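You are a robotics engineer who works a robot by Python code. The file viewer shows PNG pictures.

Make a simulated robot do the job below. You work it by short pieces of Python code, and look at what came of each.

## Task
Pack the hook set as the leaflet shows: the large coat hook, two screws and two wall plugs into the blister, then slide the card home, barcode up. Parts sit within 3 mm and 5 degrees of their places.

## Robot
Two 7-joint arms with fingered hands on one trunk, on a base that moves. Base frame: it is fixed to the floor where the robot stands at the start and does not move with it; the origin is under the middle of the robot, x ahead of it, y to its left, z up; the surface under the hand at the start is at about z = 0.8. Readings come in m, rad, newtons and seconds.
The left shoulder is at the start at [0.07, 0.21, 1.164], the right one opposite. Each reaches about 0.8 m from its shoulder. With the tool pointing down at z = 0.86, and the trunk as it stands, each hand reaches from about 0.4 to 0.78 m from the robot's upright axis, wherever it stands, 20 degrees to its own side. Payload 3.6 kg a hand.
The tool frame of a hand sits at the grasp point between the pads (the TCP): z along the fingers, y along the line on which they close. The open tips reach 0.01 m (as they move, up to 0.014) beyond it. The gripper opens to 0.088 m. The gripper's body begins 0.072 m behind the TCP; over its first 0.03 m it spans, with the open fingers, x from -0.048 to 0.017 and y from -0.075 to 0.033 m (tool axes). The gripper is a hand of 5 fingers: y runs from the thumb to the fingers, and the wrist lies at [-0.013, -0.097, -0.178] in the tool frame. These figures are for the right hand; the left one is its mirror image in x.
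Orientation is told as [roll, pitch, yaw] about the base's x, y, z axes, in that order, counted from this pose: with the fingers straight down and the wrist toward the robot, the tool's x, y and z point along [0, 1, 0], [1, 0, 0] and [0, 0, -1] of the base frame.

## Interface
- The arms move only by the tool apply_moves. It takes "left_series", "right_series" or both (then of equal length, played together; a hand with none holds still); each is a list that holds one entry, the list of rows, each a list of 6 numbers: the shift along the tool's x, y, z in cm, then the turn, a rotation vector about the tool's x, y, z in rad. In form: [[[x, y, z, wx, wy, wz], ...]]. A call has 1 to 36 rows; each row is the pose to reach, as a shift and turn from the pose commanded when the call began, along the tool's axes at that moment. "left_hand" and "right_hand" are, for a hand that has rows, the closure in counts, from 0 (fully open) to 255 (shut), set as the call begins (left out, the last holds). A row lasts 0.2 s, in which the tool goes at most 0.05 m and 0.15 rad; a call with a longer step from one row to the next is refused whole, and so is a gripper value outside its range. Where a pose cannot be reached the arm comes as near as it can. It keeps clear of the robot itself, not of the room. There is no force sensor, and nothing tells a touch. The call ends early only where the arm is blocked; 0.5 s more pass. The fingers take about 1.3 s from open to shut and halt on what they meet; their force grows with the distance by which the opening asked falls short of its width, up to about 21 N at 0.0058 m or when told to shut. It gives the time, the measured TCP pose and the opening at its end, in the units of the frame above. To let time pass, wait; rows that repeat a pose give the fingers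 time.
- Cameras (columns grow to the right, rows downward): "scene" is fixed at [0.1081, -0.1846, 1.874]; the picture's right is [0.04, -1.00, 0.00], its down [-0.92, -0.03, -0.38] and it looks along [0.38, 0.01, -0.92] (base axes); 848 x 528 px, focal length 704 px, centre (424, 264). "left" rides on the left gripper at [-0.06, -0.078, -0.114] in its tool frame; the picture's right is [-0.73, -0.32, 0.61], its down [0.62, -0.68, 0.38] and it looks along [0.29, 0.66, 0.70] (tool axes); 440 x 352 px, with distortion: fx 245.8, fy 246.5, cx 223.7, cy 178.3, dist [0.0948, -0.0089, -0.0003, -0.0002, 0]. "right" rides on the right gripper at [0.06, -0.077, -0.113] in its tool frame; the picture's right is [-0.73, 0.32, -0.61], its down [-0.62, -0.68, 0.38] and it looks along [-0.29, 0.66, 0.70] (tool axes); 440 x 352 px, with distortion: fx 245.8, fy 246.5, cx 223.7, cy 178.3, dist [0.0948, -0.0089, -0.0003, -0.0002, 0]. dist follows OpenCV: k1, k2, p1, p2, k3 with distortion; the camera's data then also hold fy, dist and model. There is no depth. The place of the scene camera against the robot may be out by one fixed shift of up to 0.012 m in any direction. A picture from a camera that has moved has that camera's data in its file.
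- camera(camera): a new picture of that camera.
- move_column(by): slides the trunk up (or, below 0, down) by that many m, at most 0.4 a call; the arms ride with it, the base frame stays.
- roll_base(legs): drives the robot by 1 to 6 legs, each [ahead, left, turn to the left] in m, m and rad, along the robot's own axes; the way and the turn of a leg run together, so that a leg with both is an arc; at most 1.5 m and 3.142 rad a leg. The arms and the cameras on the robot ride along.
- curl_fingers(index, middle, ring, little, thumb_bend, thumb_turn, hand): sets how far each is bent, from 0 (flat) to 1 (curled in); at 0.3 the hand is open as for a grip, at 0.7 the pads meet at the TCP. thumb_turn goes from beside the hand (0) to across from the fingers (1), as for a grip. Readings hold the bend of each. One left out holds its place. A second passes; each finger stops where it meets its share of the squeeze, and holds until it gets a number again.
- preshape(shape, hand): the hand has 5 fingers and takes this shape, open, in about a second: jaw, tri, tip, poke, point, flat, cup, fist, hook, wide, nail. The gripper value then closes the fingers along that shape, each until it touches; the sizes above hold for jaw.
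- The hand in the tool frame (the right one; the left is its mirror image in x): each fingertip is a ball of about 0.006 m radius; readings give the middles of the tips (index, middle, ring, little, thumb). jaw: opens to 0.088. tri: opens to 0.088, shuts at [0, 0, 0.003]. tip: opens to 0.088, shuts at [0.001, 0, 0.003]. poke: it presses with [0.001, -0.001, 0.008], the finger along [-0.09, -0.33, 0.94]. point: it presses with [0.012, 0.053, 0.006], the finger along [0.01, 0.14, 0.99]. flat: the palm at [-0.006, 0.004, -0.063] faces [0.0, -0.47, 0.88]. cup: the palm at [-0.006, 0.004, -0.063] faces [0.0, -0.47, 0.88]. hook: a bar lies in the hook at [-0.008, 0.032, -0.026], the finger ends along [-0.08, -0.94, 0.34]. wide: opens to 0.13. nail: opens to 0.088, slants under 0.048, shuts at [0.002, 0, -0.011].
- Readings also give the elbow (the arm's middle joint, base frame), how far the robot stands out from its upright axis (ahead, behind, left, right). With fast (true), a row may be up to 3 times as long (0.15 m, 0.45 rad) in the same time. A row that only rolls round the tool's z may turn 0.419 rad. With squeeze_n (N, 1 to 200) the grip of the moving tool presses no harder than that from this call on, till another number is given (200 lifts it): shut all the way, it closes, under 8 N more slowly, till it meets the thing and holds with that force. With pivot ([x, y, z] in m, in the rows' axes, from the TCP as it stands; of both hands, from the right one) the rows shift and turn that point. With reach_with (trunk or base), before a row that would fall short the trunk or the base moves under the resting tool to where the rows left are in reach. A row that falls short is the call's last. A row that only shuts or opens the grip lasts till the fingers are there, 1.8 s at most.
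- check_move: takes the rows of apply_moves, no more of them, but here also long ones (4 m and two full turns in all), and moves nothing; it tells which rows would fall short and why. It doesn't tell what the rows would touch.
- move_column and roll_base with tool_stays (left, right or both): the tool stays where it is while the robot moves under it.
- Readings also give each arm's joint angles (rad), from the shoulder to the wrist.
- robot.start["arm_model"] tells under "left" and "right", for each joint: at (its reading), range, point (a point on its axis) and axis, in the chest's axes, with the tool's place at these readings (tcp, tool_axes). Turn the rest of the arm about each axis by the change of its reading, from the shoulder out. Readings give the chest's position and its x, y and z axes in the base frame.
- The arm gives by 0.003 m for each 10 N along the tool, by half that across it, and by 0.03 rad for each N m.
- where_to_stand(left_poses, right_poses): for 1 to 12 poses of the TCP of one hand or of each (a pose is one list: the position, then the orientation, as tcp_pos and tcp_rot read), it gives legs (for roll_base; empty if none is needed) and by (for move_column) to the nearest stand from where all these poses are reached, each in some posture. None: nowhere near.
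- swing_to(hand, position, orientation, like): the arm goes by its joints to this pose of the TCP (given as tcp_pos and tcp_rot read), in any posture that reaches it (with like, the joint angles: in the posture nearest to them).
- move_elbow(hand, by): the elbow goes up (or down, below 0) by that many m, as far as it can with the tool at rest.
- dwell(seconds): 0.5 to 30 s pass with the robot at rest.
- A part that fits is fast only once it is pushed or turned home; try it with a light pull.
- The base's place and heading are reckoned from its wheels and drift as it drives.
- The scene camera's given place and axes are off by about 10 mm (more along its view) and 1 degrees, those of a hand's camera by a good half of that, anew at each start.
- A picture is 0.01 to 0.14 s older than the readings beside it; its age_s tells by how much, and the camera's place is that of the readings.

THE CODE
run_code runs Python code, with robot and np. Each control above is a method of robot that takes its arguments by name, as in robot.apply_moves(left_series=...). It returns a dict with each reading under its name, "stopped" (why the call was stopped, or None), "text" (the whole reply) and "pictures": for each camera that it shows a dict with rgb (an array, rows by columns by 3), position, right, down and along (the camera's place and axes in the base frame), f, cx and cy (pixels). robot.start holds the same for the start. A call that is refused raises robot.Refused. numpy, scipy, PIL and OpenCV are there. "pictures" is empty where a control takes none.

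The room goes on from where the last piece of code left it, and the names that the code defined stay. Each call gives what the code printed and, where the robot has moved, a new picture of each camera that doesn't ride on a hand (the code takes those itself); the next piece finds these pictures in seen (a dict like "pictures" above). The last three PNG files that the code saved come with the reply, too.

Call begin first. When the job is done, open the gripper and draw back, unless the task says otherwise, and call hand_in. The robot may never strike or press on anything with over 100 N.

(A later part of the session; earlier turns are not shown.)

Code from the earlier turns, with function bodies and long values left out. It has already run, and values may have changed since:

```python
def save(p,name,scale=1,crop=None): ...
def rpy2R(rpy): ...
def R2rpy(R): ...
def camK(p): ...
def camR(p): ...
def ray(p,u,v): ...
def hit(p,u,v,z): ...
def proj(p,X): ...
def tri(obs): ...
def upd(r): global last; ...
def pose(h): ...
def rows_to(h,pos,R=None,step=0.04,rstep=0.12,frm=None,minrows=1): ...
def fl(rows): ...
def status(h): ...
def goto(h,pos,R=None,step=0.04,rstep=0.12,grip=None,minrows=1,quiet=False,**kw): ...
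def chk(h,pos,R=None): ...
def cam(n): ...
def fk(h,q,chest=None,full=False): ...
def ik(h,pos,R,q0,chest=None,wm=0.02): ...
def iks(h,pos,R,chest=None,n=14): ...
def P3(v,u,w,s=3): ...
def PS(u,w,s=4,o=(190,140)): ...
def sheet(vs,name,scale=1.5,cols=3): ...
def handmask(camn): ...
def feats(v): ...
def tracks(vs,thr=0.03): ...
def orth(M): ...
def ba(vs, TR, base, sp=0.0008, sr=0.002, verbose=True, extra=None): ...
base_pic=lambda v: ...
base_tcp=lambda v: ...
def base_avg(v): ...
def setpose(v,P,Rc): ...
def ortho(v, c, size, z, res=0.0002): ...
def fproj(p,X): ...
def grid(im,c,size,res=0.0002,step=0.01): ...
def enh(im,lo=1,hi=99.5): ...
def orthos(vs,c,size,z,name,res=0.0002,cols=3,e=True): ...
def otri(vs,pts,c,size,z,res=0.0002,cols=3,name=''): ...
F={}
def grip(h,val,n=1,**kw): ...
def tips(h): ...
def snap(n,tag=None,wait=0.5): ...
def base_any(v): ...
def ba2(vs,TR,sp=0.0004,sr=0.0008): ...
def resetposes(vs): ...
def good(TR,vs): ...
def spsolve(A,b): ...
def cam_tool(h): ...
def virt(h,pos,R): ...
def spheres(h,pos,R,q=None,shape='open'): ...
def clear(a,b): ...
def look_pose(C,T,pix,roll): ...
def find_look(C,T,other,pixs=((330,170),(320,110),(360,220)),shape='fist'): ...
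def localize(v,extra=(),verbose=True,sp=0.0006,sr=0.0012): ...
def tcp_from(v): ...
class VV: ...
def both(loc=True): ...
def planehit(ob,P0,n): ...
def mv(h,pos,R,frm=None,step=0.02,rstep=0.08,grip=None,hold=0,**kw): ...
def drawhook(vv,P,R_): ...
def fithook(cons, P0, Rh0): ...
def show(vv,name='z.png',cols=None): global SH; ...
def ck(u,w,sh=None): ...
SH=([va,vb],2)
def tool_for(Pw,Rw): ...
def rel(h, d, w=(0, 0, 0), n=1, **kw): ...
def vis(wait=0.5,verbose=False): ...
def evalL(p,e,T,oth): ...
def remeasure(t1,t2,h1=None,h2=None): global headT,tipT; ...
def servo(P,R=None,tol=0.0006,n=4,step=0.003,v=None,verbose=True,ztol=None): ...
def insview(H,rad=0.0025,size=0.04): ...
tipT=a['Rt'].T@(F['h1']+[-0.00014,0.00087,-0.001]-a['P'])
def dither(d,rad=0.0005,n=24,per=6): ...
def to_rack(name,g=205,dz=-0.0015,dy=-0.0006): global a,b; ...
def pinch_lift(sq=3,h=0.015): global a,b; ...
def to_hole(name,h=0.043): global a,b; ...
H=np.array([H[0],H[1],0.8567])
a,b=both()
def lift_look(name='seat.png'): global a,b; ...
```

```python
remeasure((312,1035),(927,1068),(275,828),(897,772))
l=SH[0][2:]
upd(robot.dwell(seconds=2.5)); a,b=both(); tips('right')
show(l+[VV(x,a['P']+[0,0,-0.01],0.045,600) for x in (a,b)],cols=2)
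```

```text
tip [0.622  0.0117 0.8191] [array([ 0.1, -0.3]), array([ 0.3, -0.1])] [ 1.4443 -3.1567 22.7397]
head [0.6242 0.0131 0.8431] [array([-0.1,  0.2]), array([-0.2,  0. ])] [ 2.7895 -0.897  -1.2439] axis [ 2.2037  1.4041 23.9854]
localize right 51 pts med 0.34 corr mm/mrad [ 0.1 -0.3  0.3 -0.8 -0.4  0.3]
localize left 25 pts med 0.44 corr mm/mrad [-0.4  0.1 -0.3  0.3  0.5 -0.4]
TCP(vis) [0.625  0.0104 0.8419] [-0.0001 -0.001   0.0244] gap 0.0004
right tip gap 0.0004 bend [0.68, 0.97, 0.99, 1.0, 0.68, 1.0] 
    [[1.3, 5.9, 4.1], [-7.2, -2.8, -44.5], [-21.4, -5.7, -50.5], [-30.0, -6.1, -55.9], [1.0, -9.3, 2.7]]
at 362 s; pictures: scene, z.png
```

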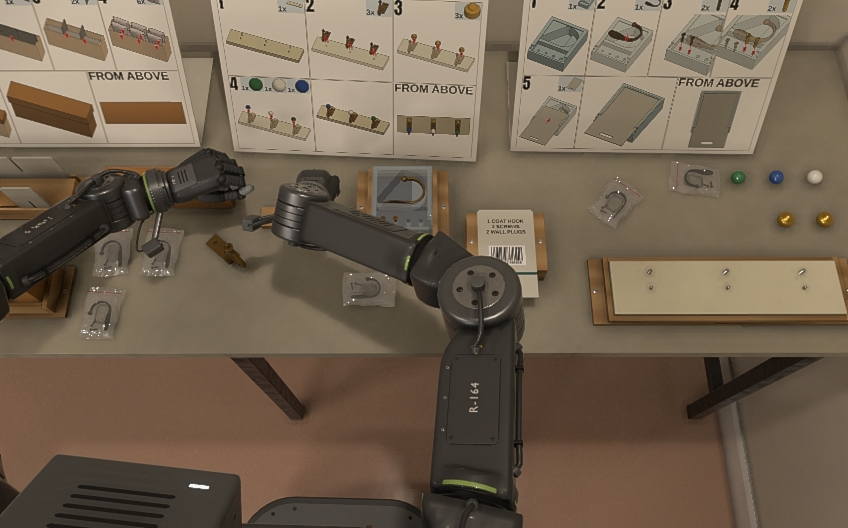

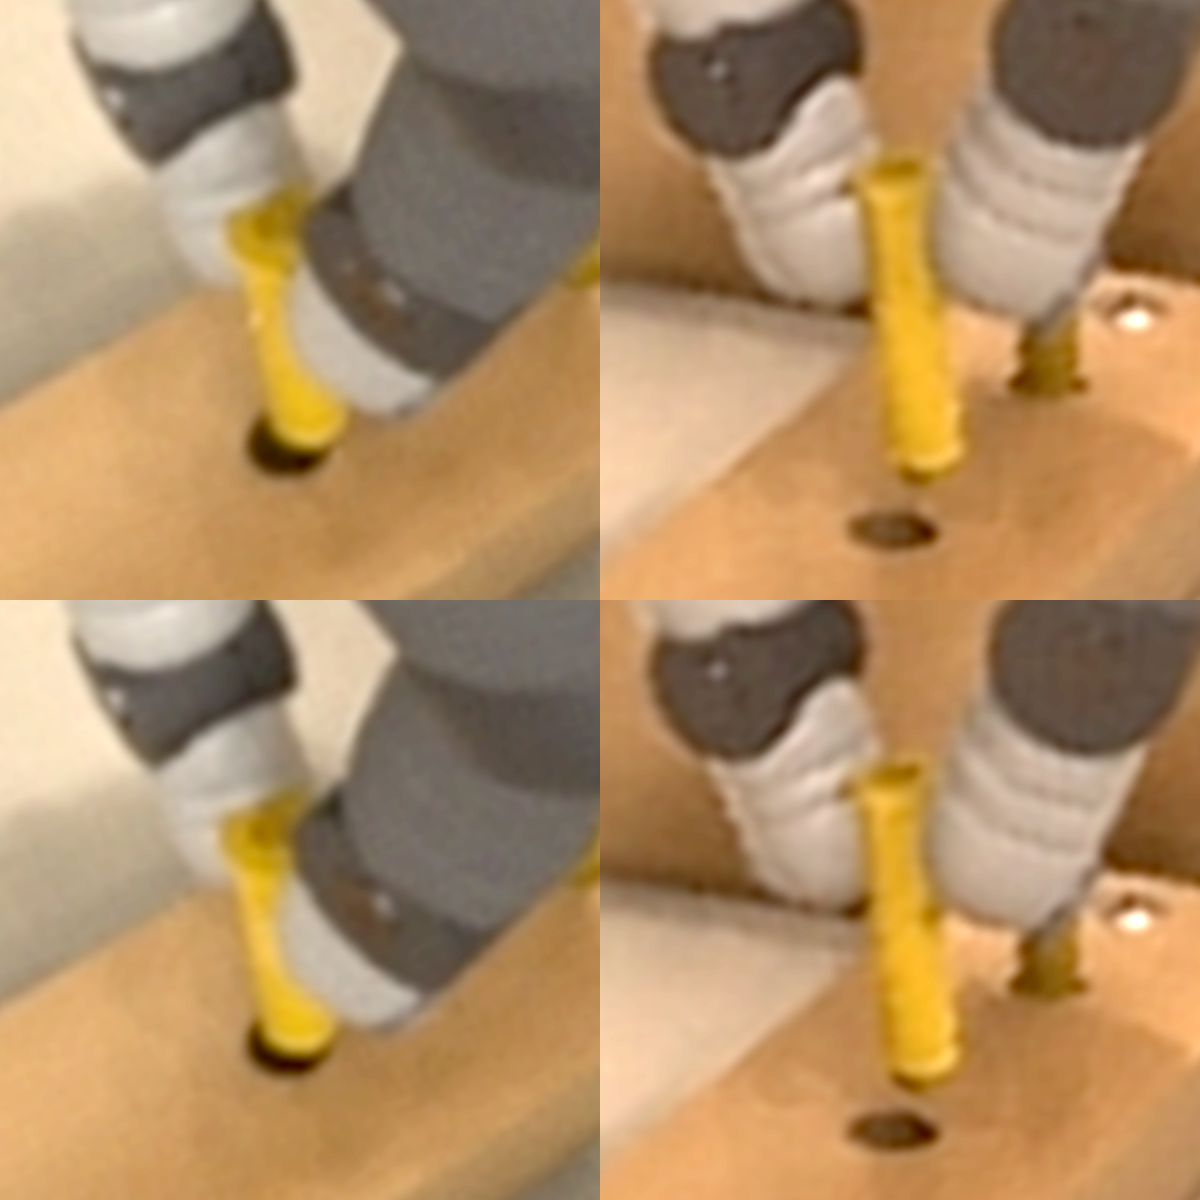

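```python
Ri=rpy2R([0.04,-0.085,0.02])
to_hole('h3',0.041)
```

```text
left pos [ 0.6577 -0.0549  0.9251] rpy [ 0.145 -0.825 -1.444] gap 0.0 t 370.1 stopped None
  cmd [  0.3   1.7 -13.2] err [ 0.17  0.62 -0.22]
localize right 162 pts med 0.16 corr mm/mrad [-0.1 -0.1 -0.5 -1.1 -0.4 -0.1]
localize left 18 pts med 0.37 corr mm/mrad [ 0.1  0.3 -0.3  0.3  0.2  0.1]
TCP(vis) [ 0.6003 -0.1433  0.8979] [ 0.0449 -0.0844  0.0177] gap 0.0
at 373 s; pictures: scene, z.png
```

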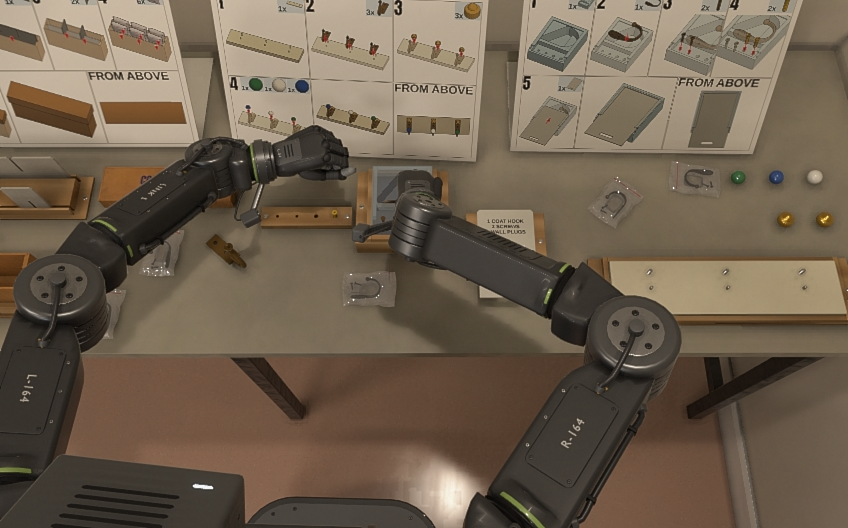

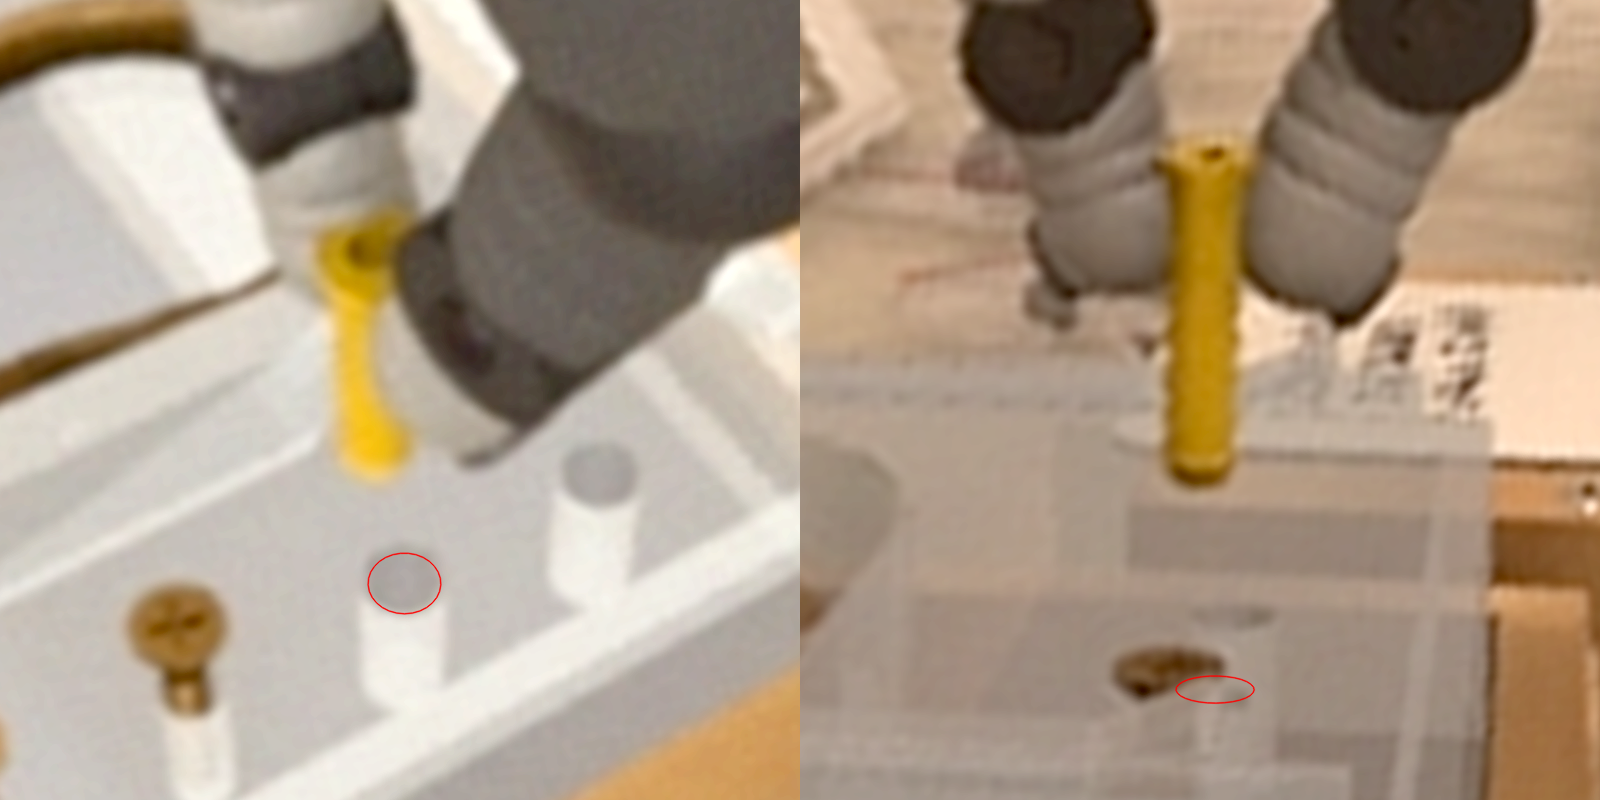

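```python
remeasure((376,456),(1200,479),(367,254),(1207,154))
H=hit(*ck(404,580),0.8567); print(H,F['h3'])
a=servo(H+[0,0,0.009]-a['Rt']@tipT,None,tol=0.001,n=1,v=a)
a=servo(H+[0,0,0.0025]-a['Rt']@tipT,None,tol=0.0004,ztol=0.0008,n=4,v=a)
b=snap('left',wait=0); localize(b); insview(H,0.0035)
```

```text
tip [ 0.6    -0.1411  0.8744] [array([-0.1,  0.2]), array([-0.2,  0. ])] [ 1.161  -2.1468 23.4201]
head [ 0.5992 -0.1401  0.8991] [array([ 0. , -0.1]), array([ 0.1, -0. ])] [ 3.3125 -0.8517 -1.1588] axis [-0.8049  1.0321 24.6721]
[ 0.5995 -0.1433  0.8567] [ 0.5991 -0.143   0.8571]
  cmd [-0.3 -1.7 -8.2] err [-0.17  1.2   0.78]
  cmd [ 0.1 -0.7 -6.8] err [-0.07 -0.16  0.62]
localize left 15 pts med 0.37 corr mm/mrad [ 0.1  0.3 -0.3  0.3  0.2 -0. ]
tip-hole mm [-0.0717 -0.1613  3.1157] tips [[ 0.6058 -0.144   0.8797]
 [ 0.5919 -0.1453  0.8795]]
at 376 s; pictures: scene, z.png
```

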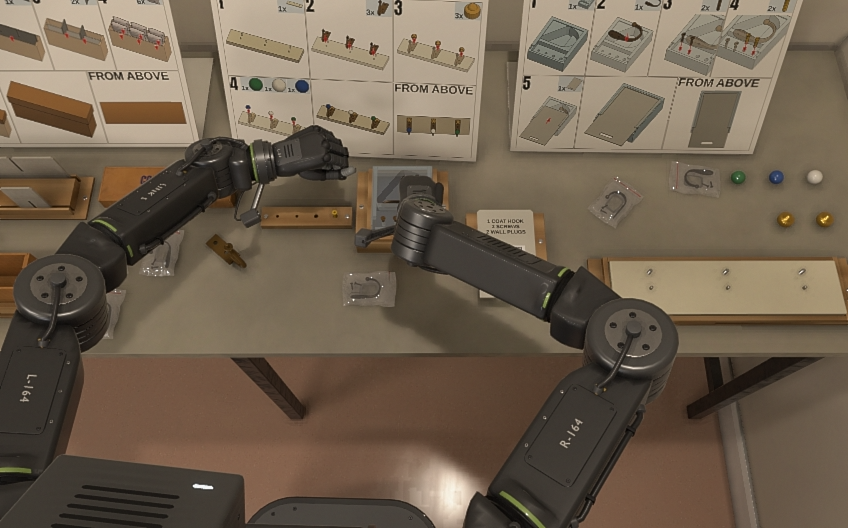

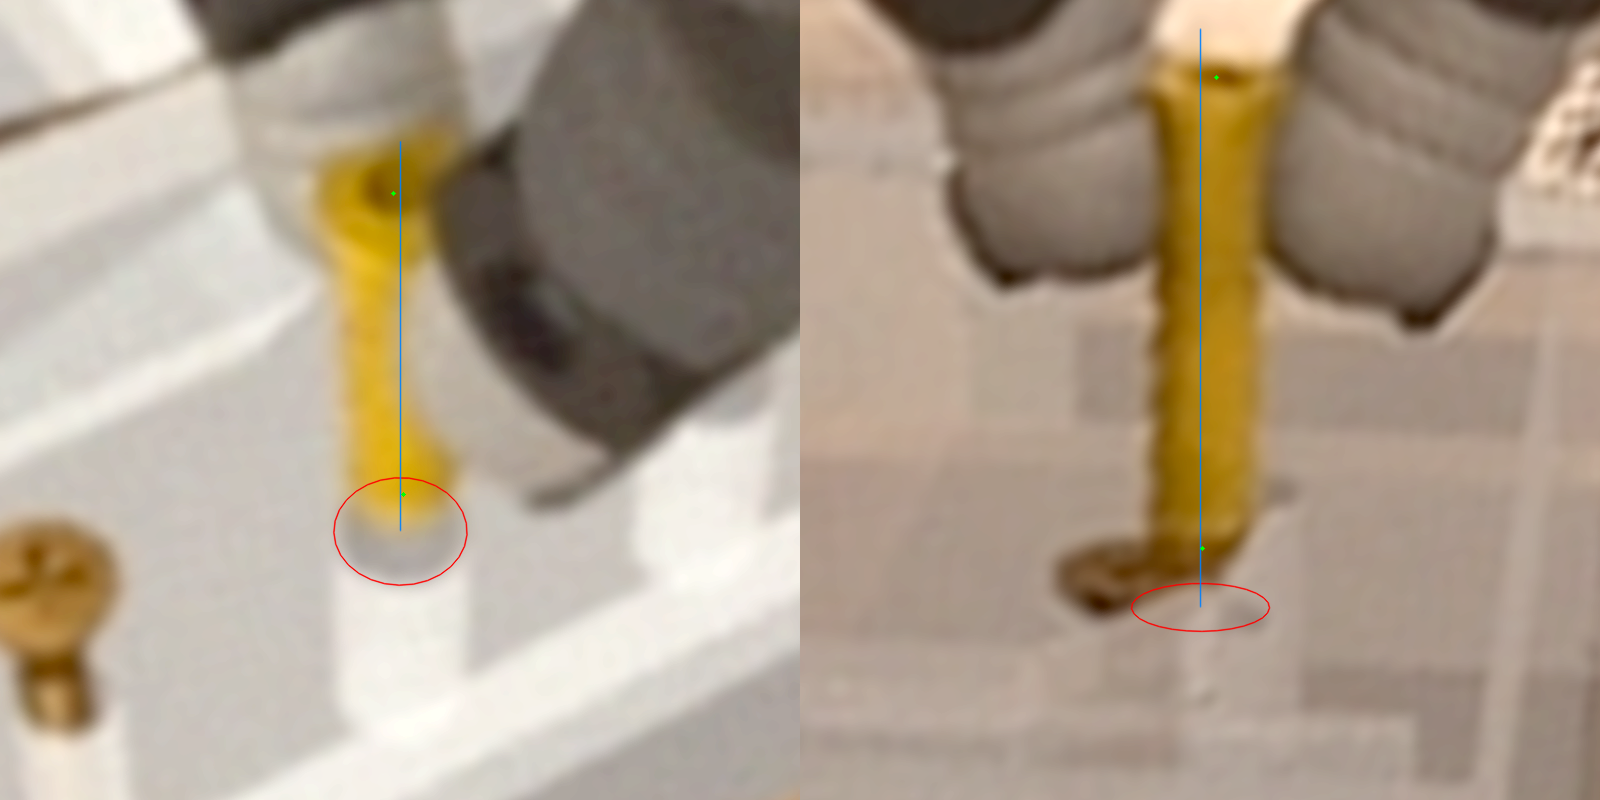

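```python
dither([0.0002,0.0,-0.0065],rad=0.0004,n=30)
a,b=both(); insview(H,0.0035)
```

```text
localize right 171 pts med 0.19 corr mm/mrad [-0.1 -0.1 -0.6  0.1 -0.1 -0.4]
localize left 17 pts med 0.35 corr mm/mrad [ 0.1  0.4 -0.3  0.3  0.2  0.1]
TCP(vis) [ 0.6    -0.1456  0.8767] [ 0.0458 -0.0844  0.0188] gap 0.0013
tip-hole mm [ 0.3062 -0.1248 -3.4014] tips [[ 0.6068 -0.1439  0.8727]
 [ 0.5921 -0.1452  0.8739]]
at 383 s; pictures: scene, z.png
```

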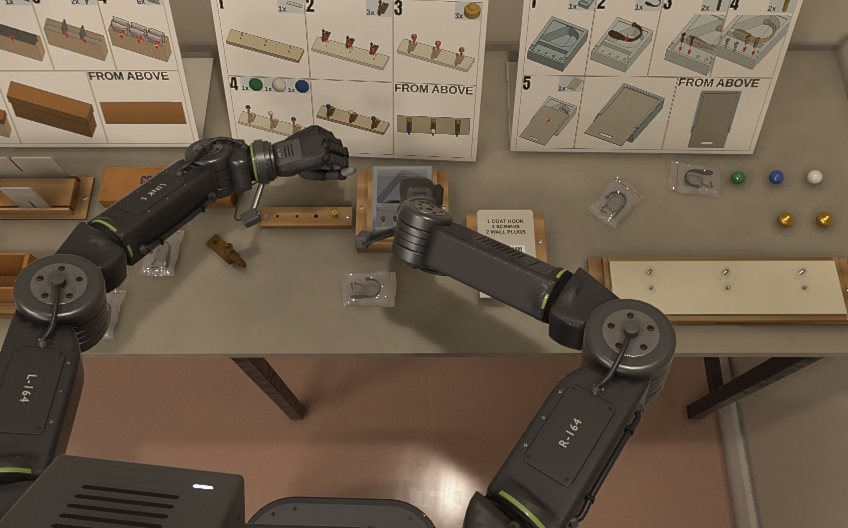

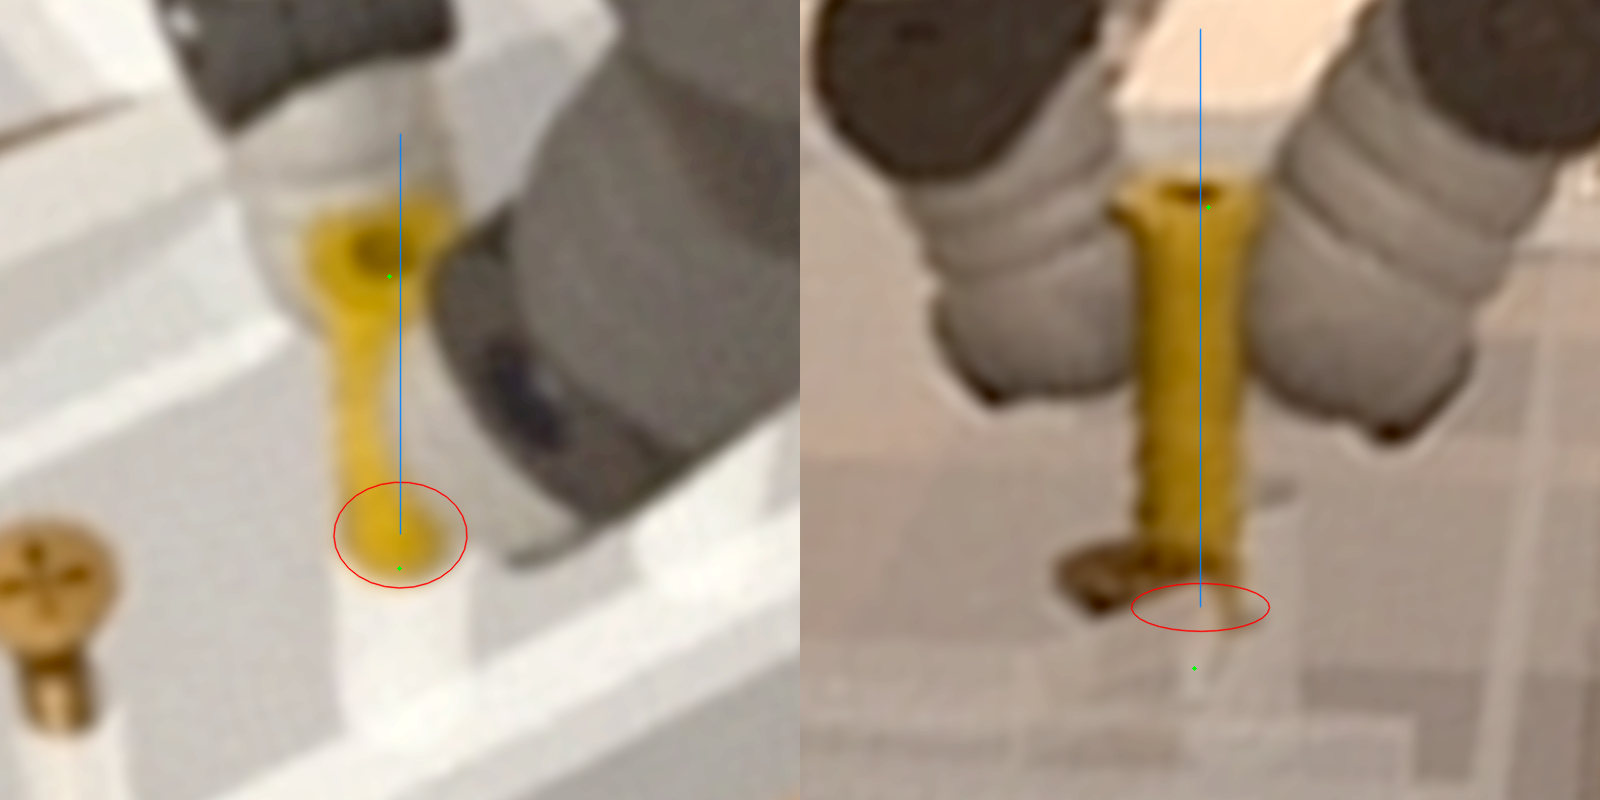

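```python
remeasure((397,560),(1194,655),(385,254),(1190,193))
dither([-0.0003,0.0,-0.0035],rad=0.0003,n=18)
a,b=both(); insview(H,0.0035)
```

```text
tip [ 0.5998 -0.1433  0.8541] [array([-0.,  0.]), array([-0.,  0.])] [ 1.3238 -2.0752 22.6689]
head [ 0.5999 -0.1427  0.8785] [array([ 0., -0.]), array([ 0., -0.])] [ 3.0432  0.0773 -1.6585] axis [ 0.0776  0.6048 24.4753]
localize right 158 pts med 0.18 corr mm/mrad [ 0.   0.4  0.5  0.1 -0.6 -0.2]
localize left 19 pts med 0.35 corr mm/mrad [ 0.   0.4 -0.3  0.4  0.2  0.1]
TCP(vis) [ 0.6004 -0.1454  0.8732] [ 0.0455 -0.0846  0.0184] gap 0.0006
tip-hole mm [ 0.7217  0.2558 -6.142 ] tips [[ 0.6072 -0.1436  0.8692]
 [ 0.5925 -0.1449  0.8704]]
at 387 s; pictures: scene, z.png
```

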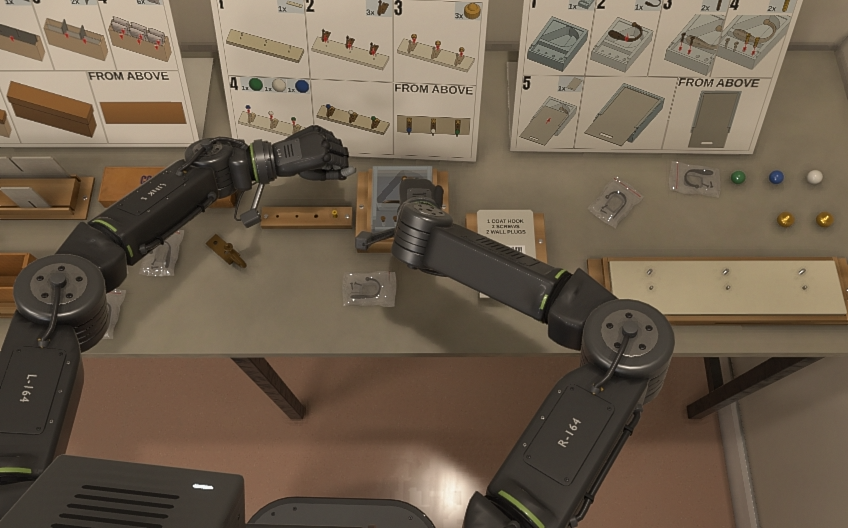

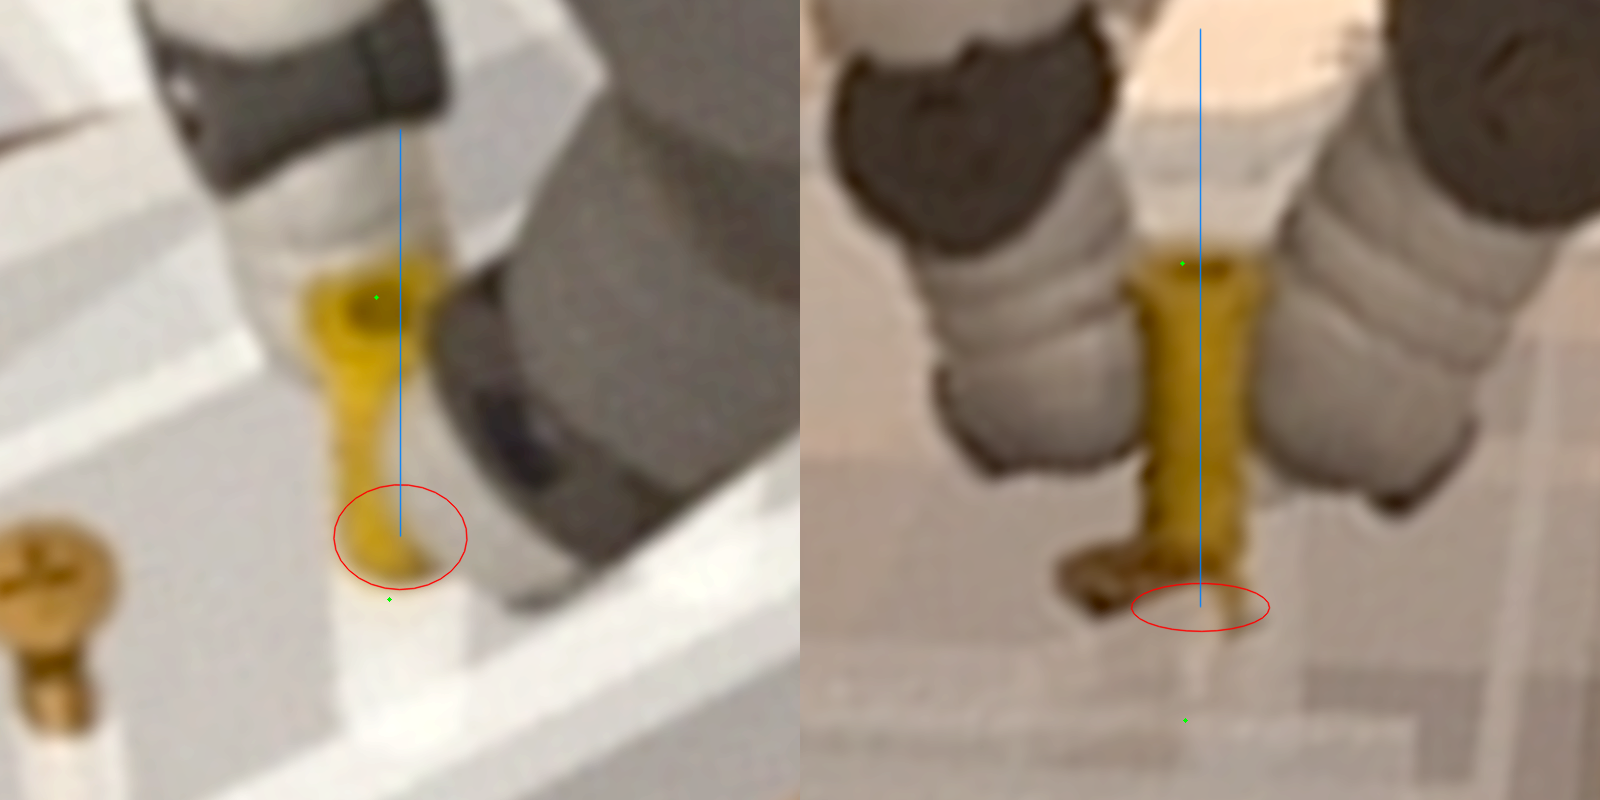

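```python
grip('right',219); tips('right')
a,b=both(); insview(H,0.0035)
```

```text
right tip gap 0.0135 bend [0.66, 0.95, 0.96, 0.98, 0.64, 1.0] 
    [[1.1, 9.5, 3.7], [-6.8, -4.4, -42.0], [-20.9, -5.9, -47.5], [-29.8, -7.5, -53.7], [1.4, -12.2, 2.5]]
localize right 164 pts med 0.21 corr mm/mrad [-0.6  1.1  0.6 -0.4 -1.6  0.6]
localize left 19 pts med 0.41 corr mm/mrad [ 0.   0.5 -0.3  0.1  0.2  0.2]
TCP(vis) [ 0.6002 -0.1447  0.8739] [ 0.0456 -0.0846  0.0182] gap 0.0099
tip-hole mm [ 0.5173  0.8789 -5.4802] tips [[ 0.61   -0.1433  0.8711]
 [ 0.5894 -0.1449  0.8712]]
at 390 s; pictures: scene, z.png
```

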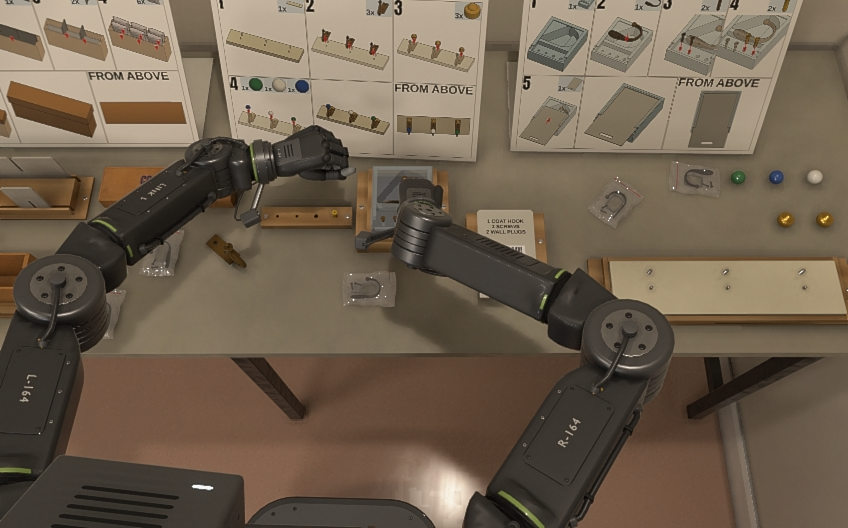

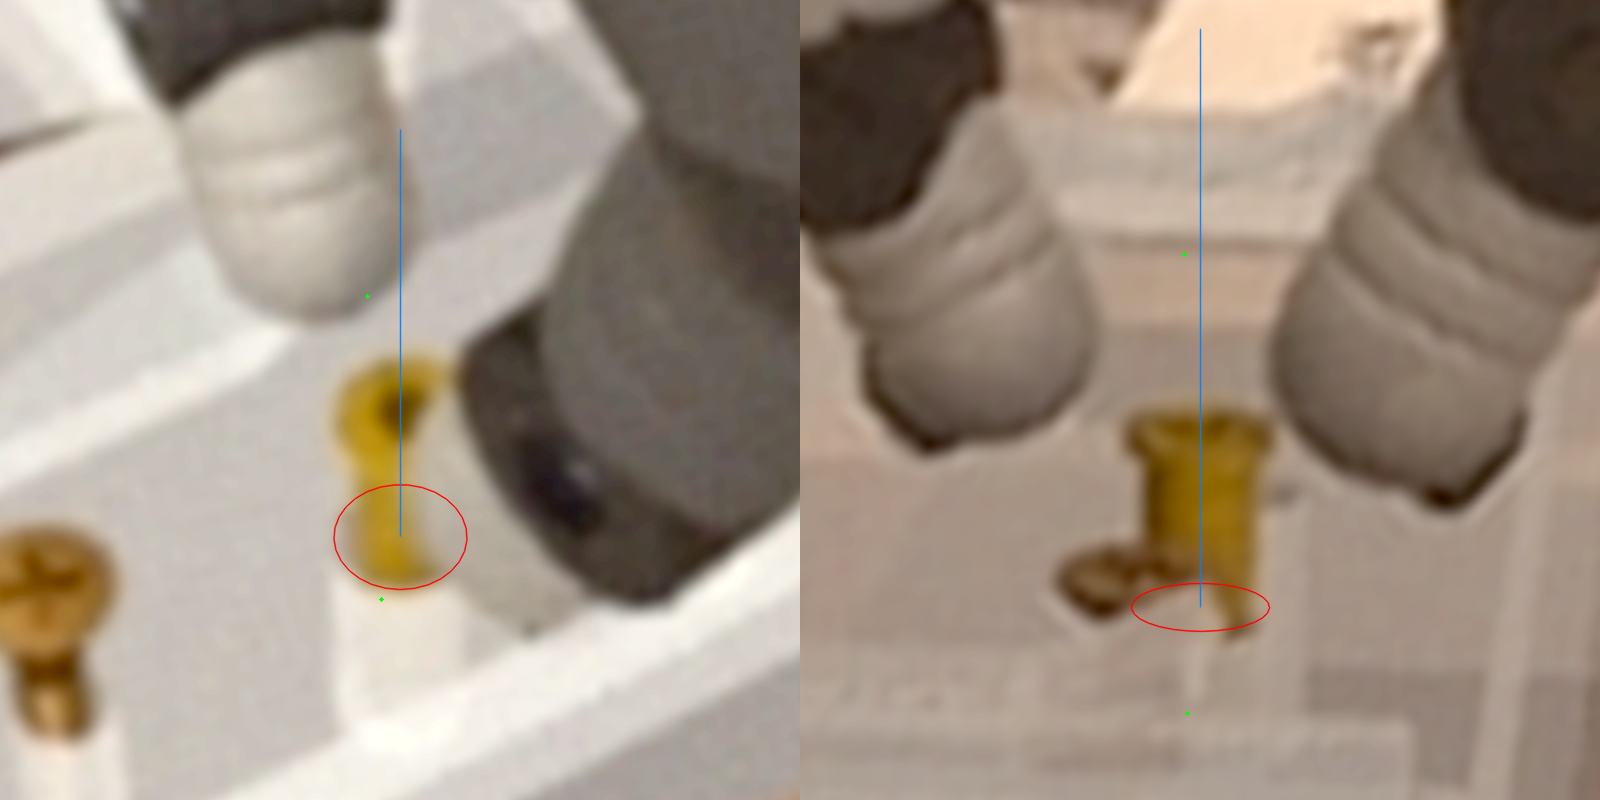

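```python
lift_look()
to_rack('p2',g=198,dz=-0.0012,dy=-0.0002)
```

```text
localize right 168 pts med 0.18 corr mm/mrad [-0.5  0.2  0.1 -0.4  0.2 -0.4]
localize left 20 pts med 0.37 corr mm/mrad [ 0.   0.2 -0.2  0.4  0.2 -0.1]
TCP(vis) [ 0.5992 -0.1522  0.9117] [ 0.045  -0.0844  0.0177] gap 0.014
left pos [0.6343 0.0682 0.9047] rpy [ 0.143 -0.802 -1.296] gap 0.0 t 395.3 stopped None
  cmd [-0.7 -0.5 -9.2] err [-0.24  0.1   0.86]
  cmd [ 0.1  0.  -8.6] err [ 0.12 -0.01 -0.94]
  cmd [-0.1  0.   0.6] err [0.33 0.46 0.28]
localize right 54 pts med 0.32 corr mm/mrad [-0.1  1.  -0.3  0.8  0.3  0.6]
localize left 30 pts med 0.47 corr mm/mrad [ 0.1 -0.8  0.2 -0.5  0.2  0.1]
TCP(vis) [ 0.6262 -0.0203  0.8265] [ 0.0021 -0.0042  0.0284] gap 0.0209
right tip gap 0.0209 bend [0.61, 0.93, 0.95, 0.96, 0.61, 1.0] 
    [[0.1, 16.2, 3.1], [-7.6, -3.3, -40.6], [-20.9, -5.7, -46.5], [-31.0, -7.3, -51.7], [0.4, -15.8, 1.6]]
at 406 s; pictures: scene, seat.png, z.png
```

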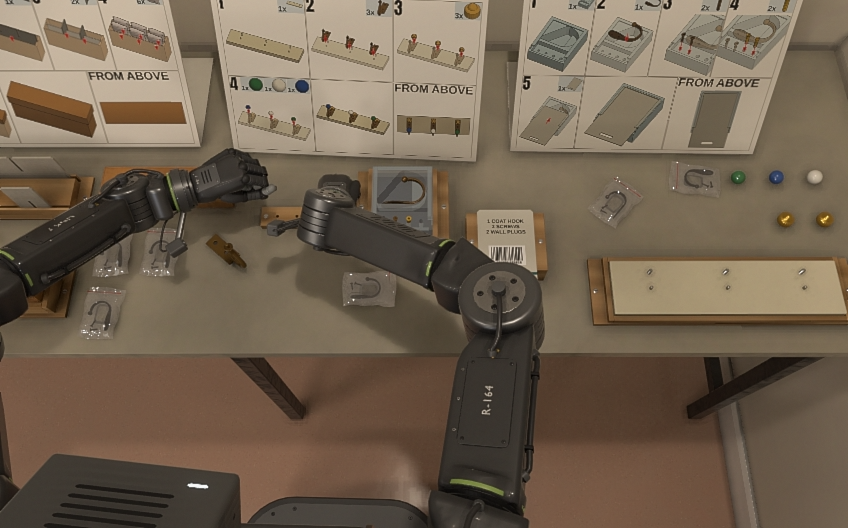

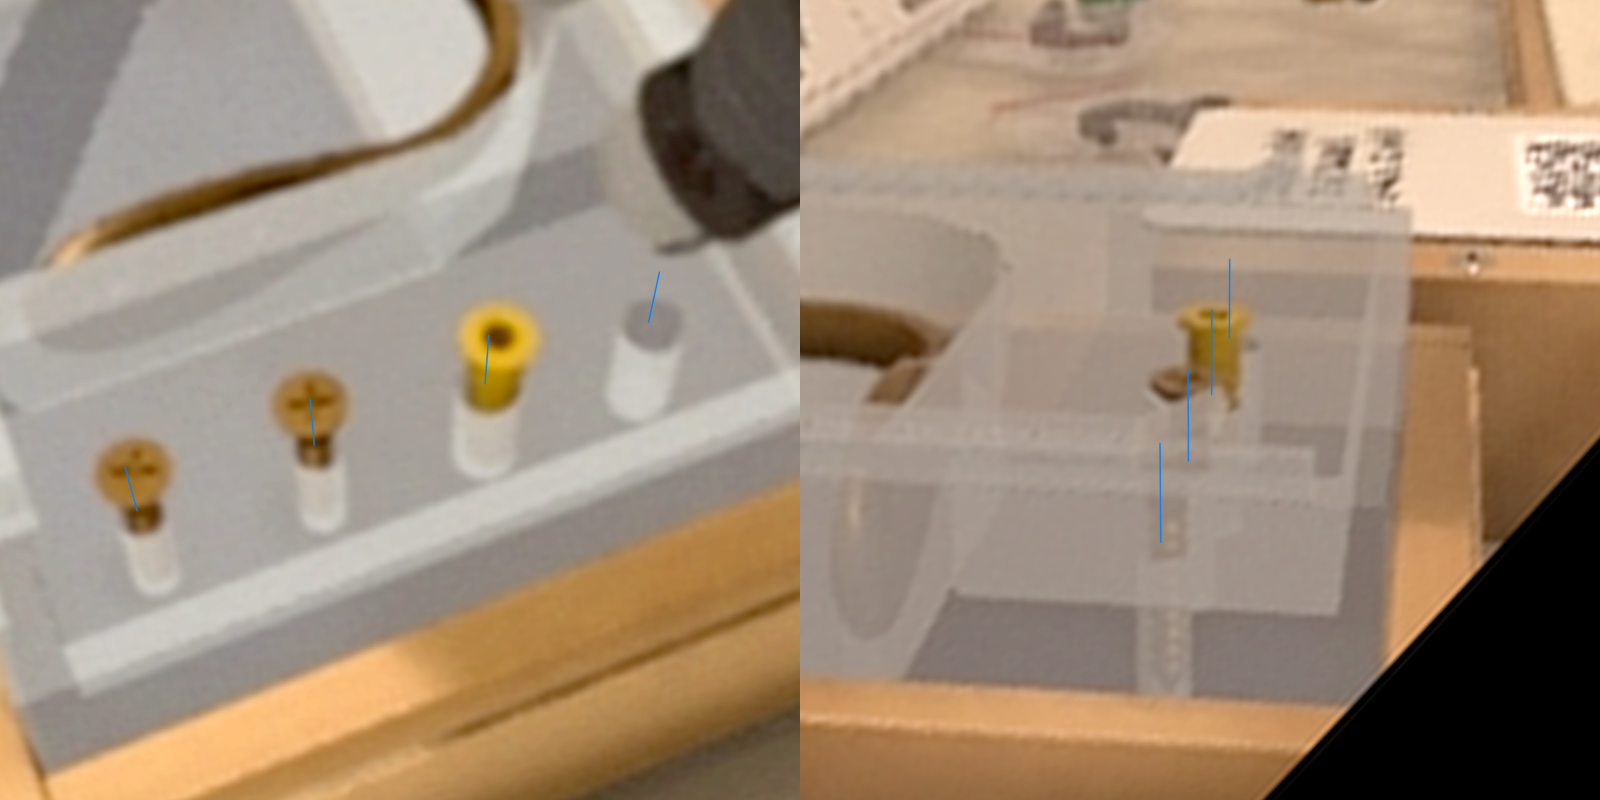

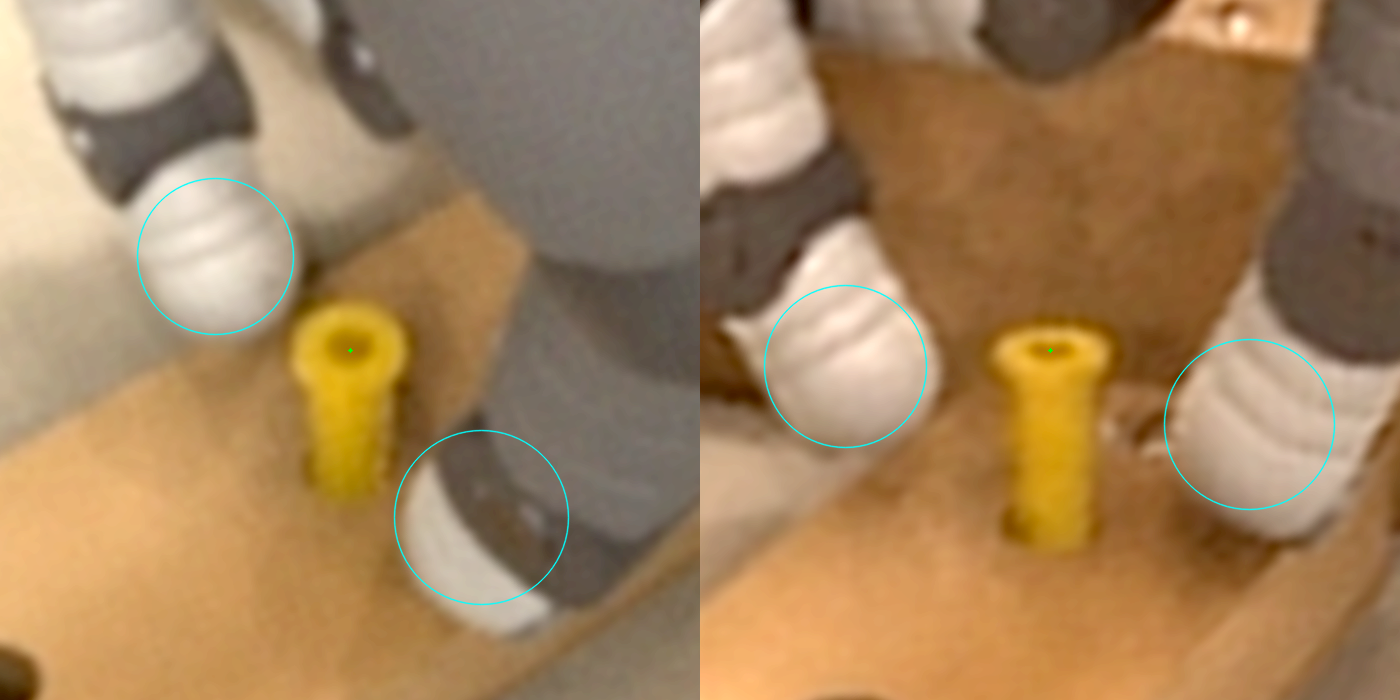

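```python
pinch_lift()
```

```text
localize right 48 pts med 0.37 corr mm/mrad [-0.1  0.9 -0.4  0.2  0.3  0.7]
localize left 26 pts med 0.32 corr mm/mrad [ 0.2 -0.7  0.2 -0.6 -0.  -0. ]
TCP(vis) [ 0.6263 -0.0204  0.8265] [ 0.0016 -0.0042  0.0285] gap 0.0031
right tip gap 0.0031 bend [0.68, 0.97, 0.98, 1.0, 0.69, 1.0] 
    [[0.5, 8.0, 2.9], [-6.6, -2.9, -43.8], [-20.3, -6.0, -50.3], [-30.9, -5.4, -55.6], [0.2, -6.3, 1.8]]
localize right 59 pts med 0.35 corr mm/mrad [ 0.3 -0.2 -0.   0.2 -0.1  0.1]
localize left 27 pts med 0.42 corr mm/mrad [ 0.2 -0.8  0.3 -0.5  0.1  0.2]
TCP(vis) [ 0.6256 -0.0211  0.8417] [ 0.0026 -0.0038  0.0286] gap 0.0031
right tip gap 0.0031 bend [0.68, 0.97, 0.98, 1.0, 0.69, 1.0] 
    [[0.5, 8.0, 2.9], [-6.6, -2.9, -43.8], [-20.3, -6.0, -50.3], [-30.9, -5.4, -55.6], [0.2, -6.3, 1.8]]
at 411 s; pictures: scene, z.png
```

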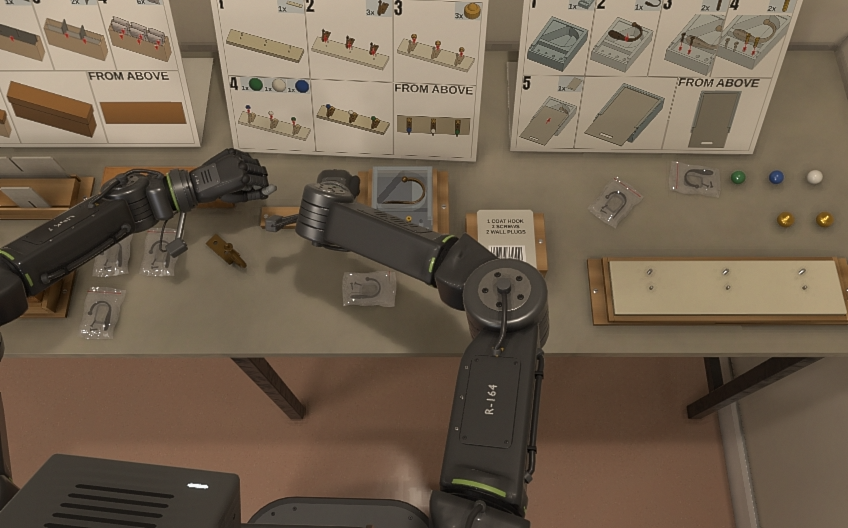

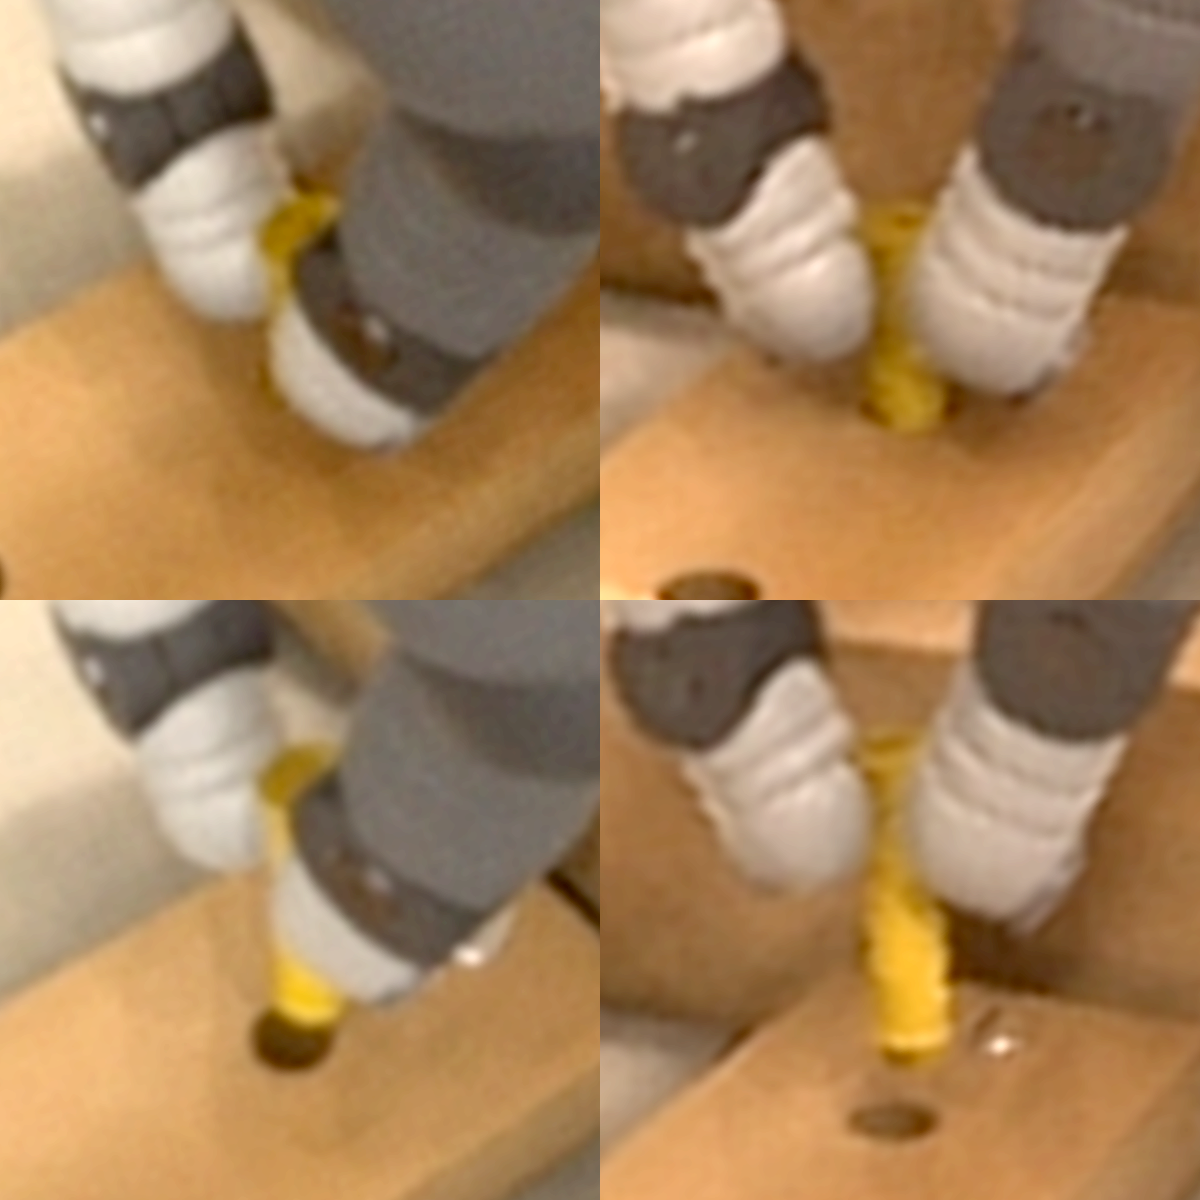

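```python
remeasure((308,1003),(914,1052),(306,786),(888,745))
Ri=rpy2R([0.0,-0.07,0.02])
to_hole('h4',0.041)
```

```text
tip [ 0.6245 -0.0211  0.8194] [array([-0. ,  0.1]), array([-0.1,  0. ])] [-0.0643 -1.1926 22.2591]
head [ 0.6268 -0.0222  0.8433] [array([ 0.2, -0.5]), array([ 0.4, -0.1])] [-1.147   1.186  -1.5688] axis [ 2.3192 -1.0797 23.8339]
left pos [ 0.654  -0.0564  0.9269] rpy [ 0.149 -0.819 -1.452] gap 0.0 t 419.5 stopped None
  cmd [  1.    0.7 -15.1] err [ 0.41 -0.2  -0.  ]
localize right 173 pts med 0.18 corr mm/mrad [-0.  -0.9 -0.3 -0.8 -0.7 -0.8]
localize left 14 pts med 0.60 corr mm/mrad [ 0.3  0.8 -0.6  0.2  0.7  0.4]
TCP(vis) [ 0.6012 -0.1641  0.898 ] [ 0.0052 -0.063   0.0158] gap 0.0031
at 423 s; pictures: scene, z.png
```

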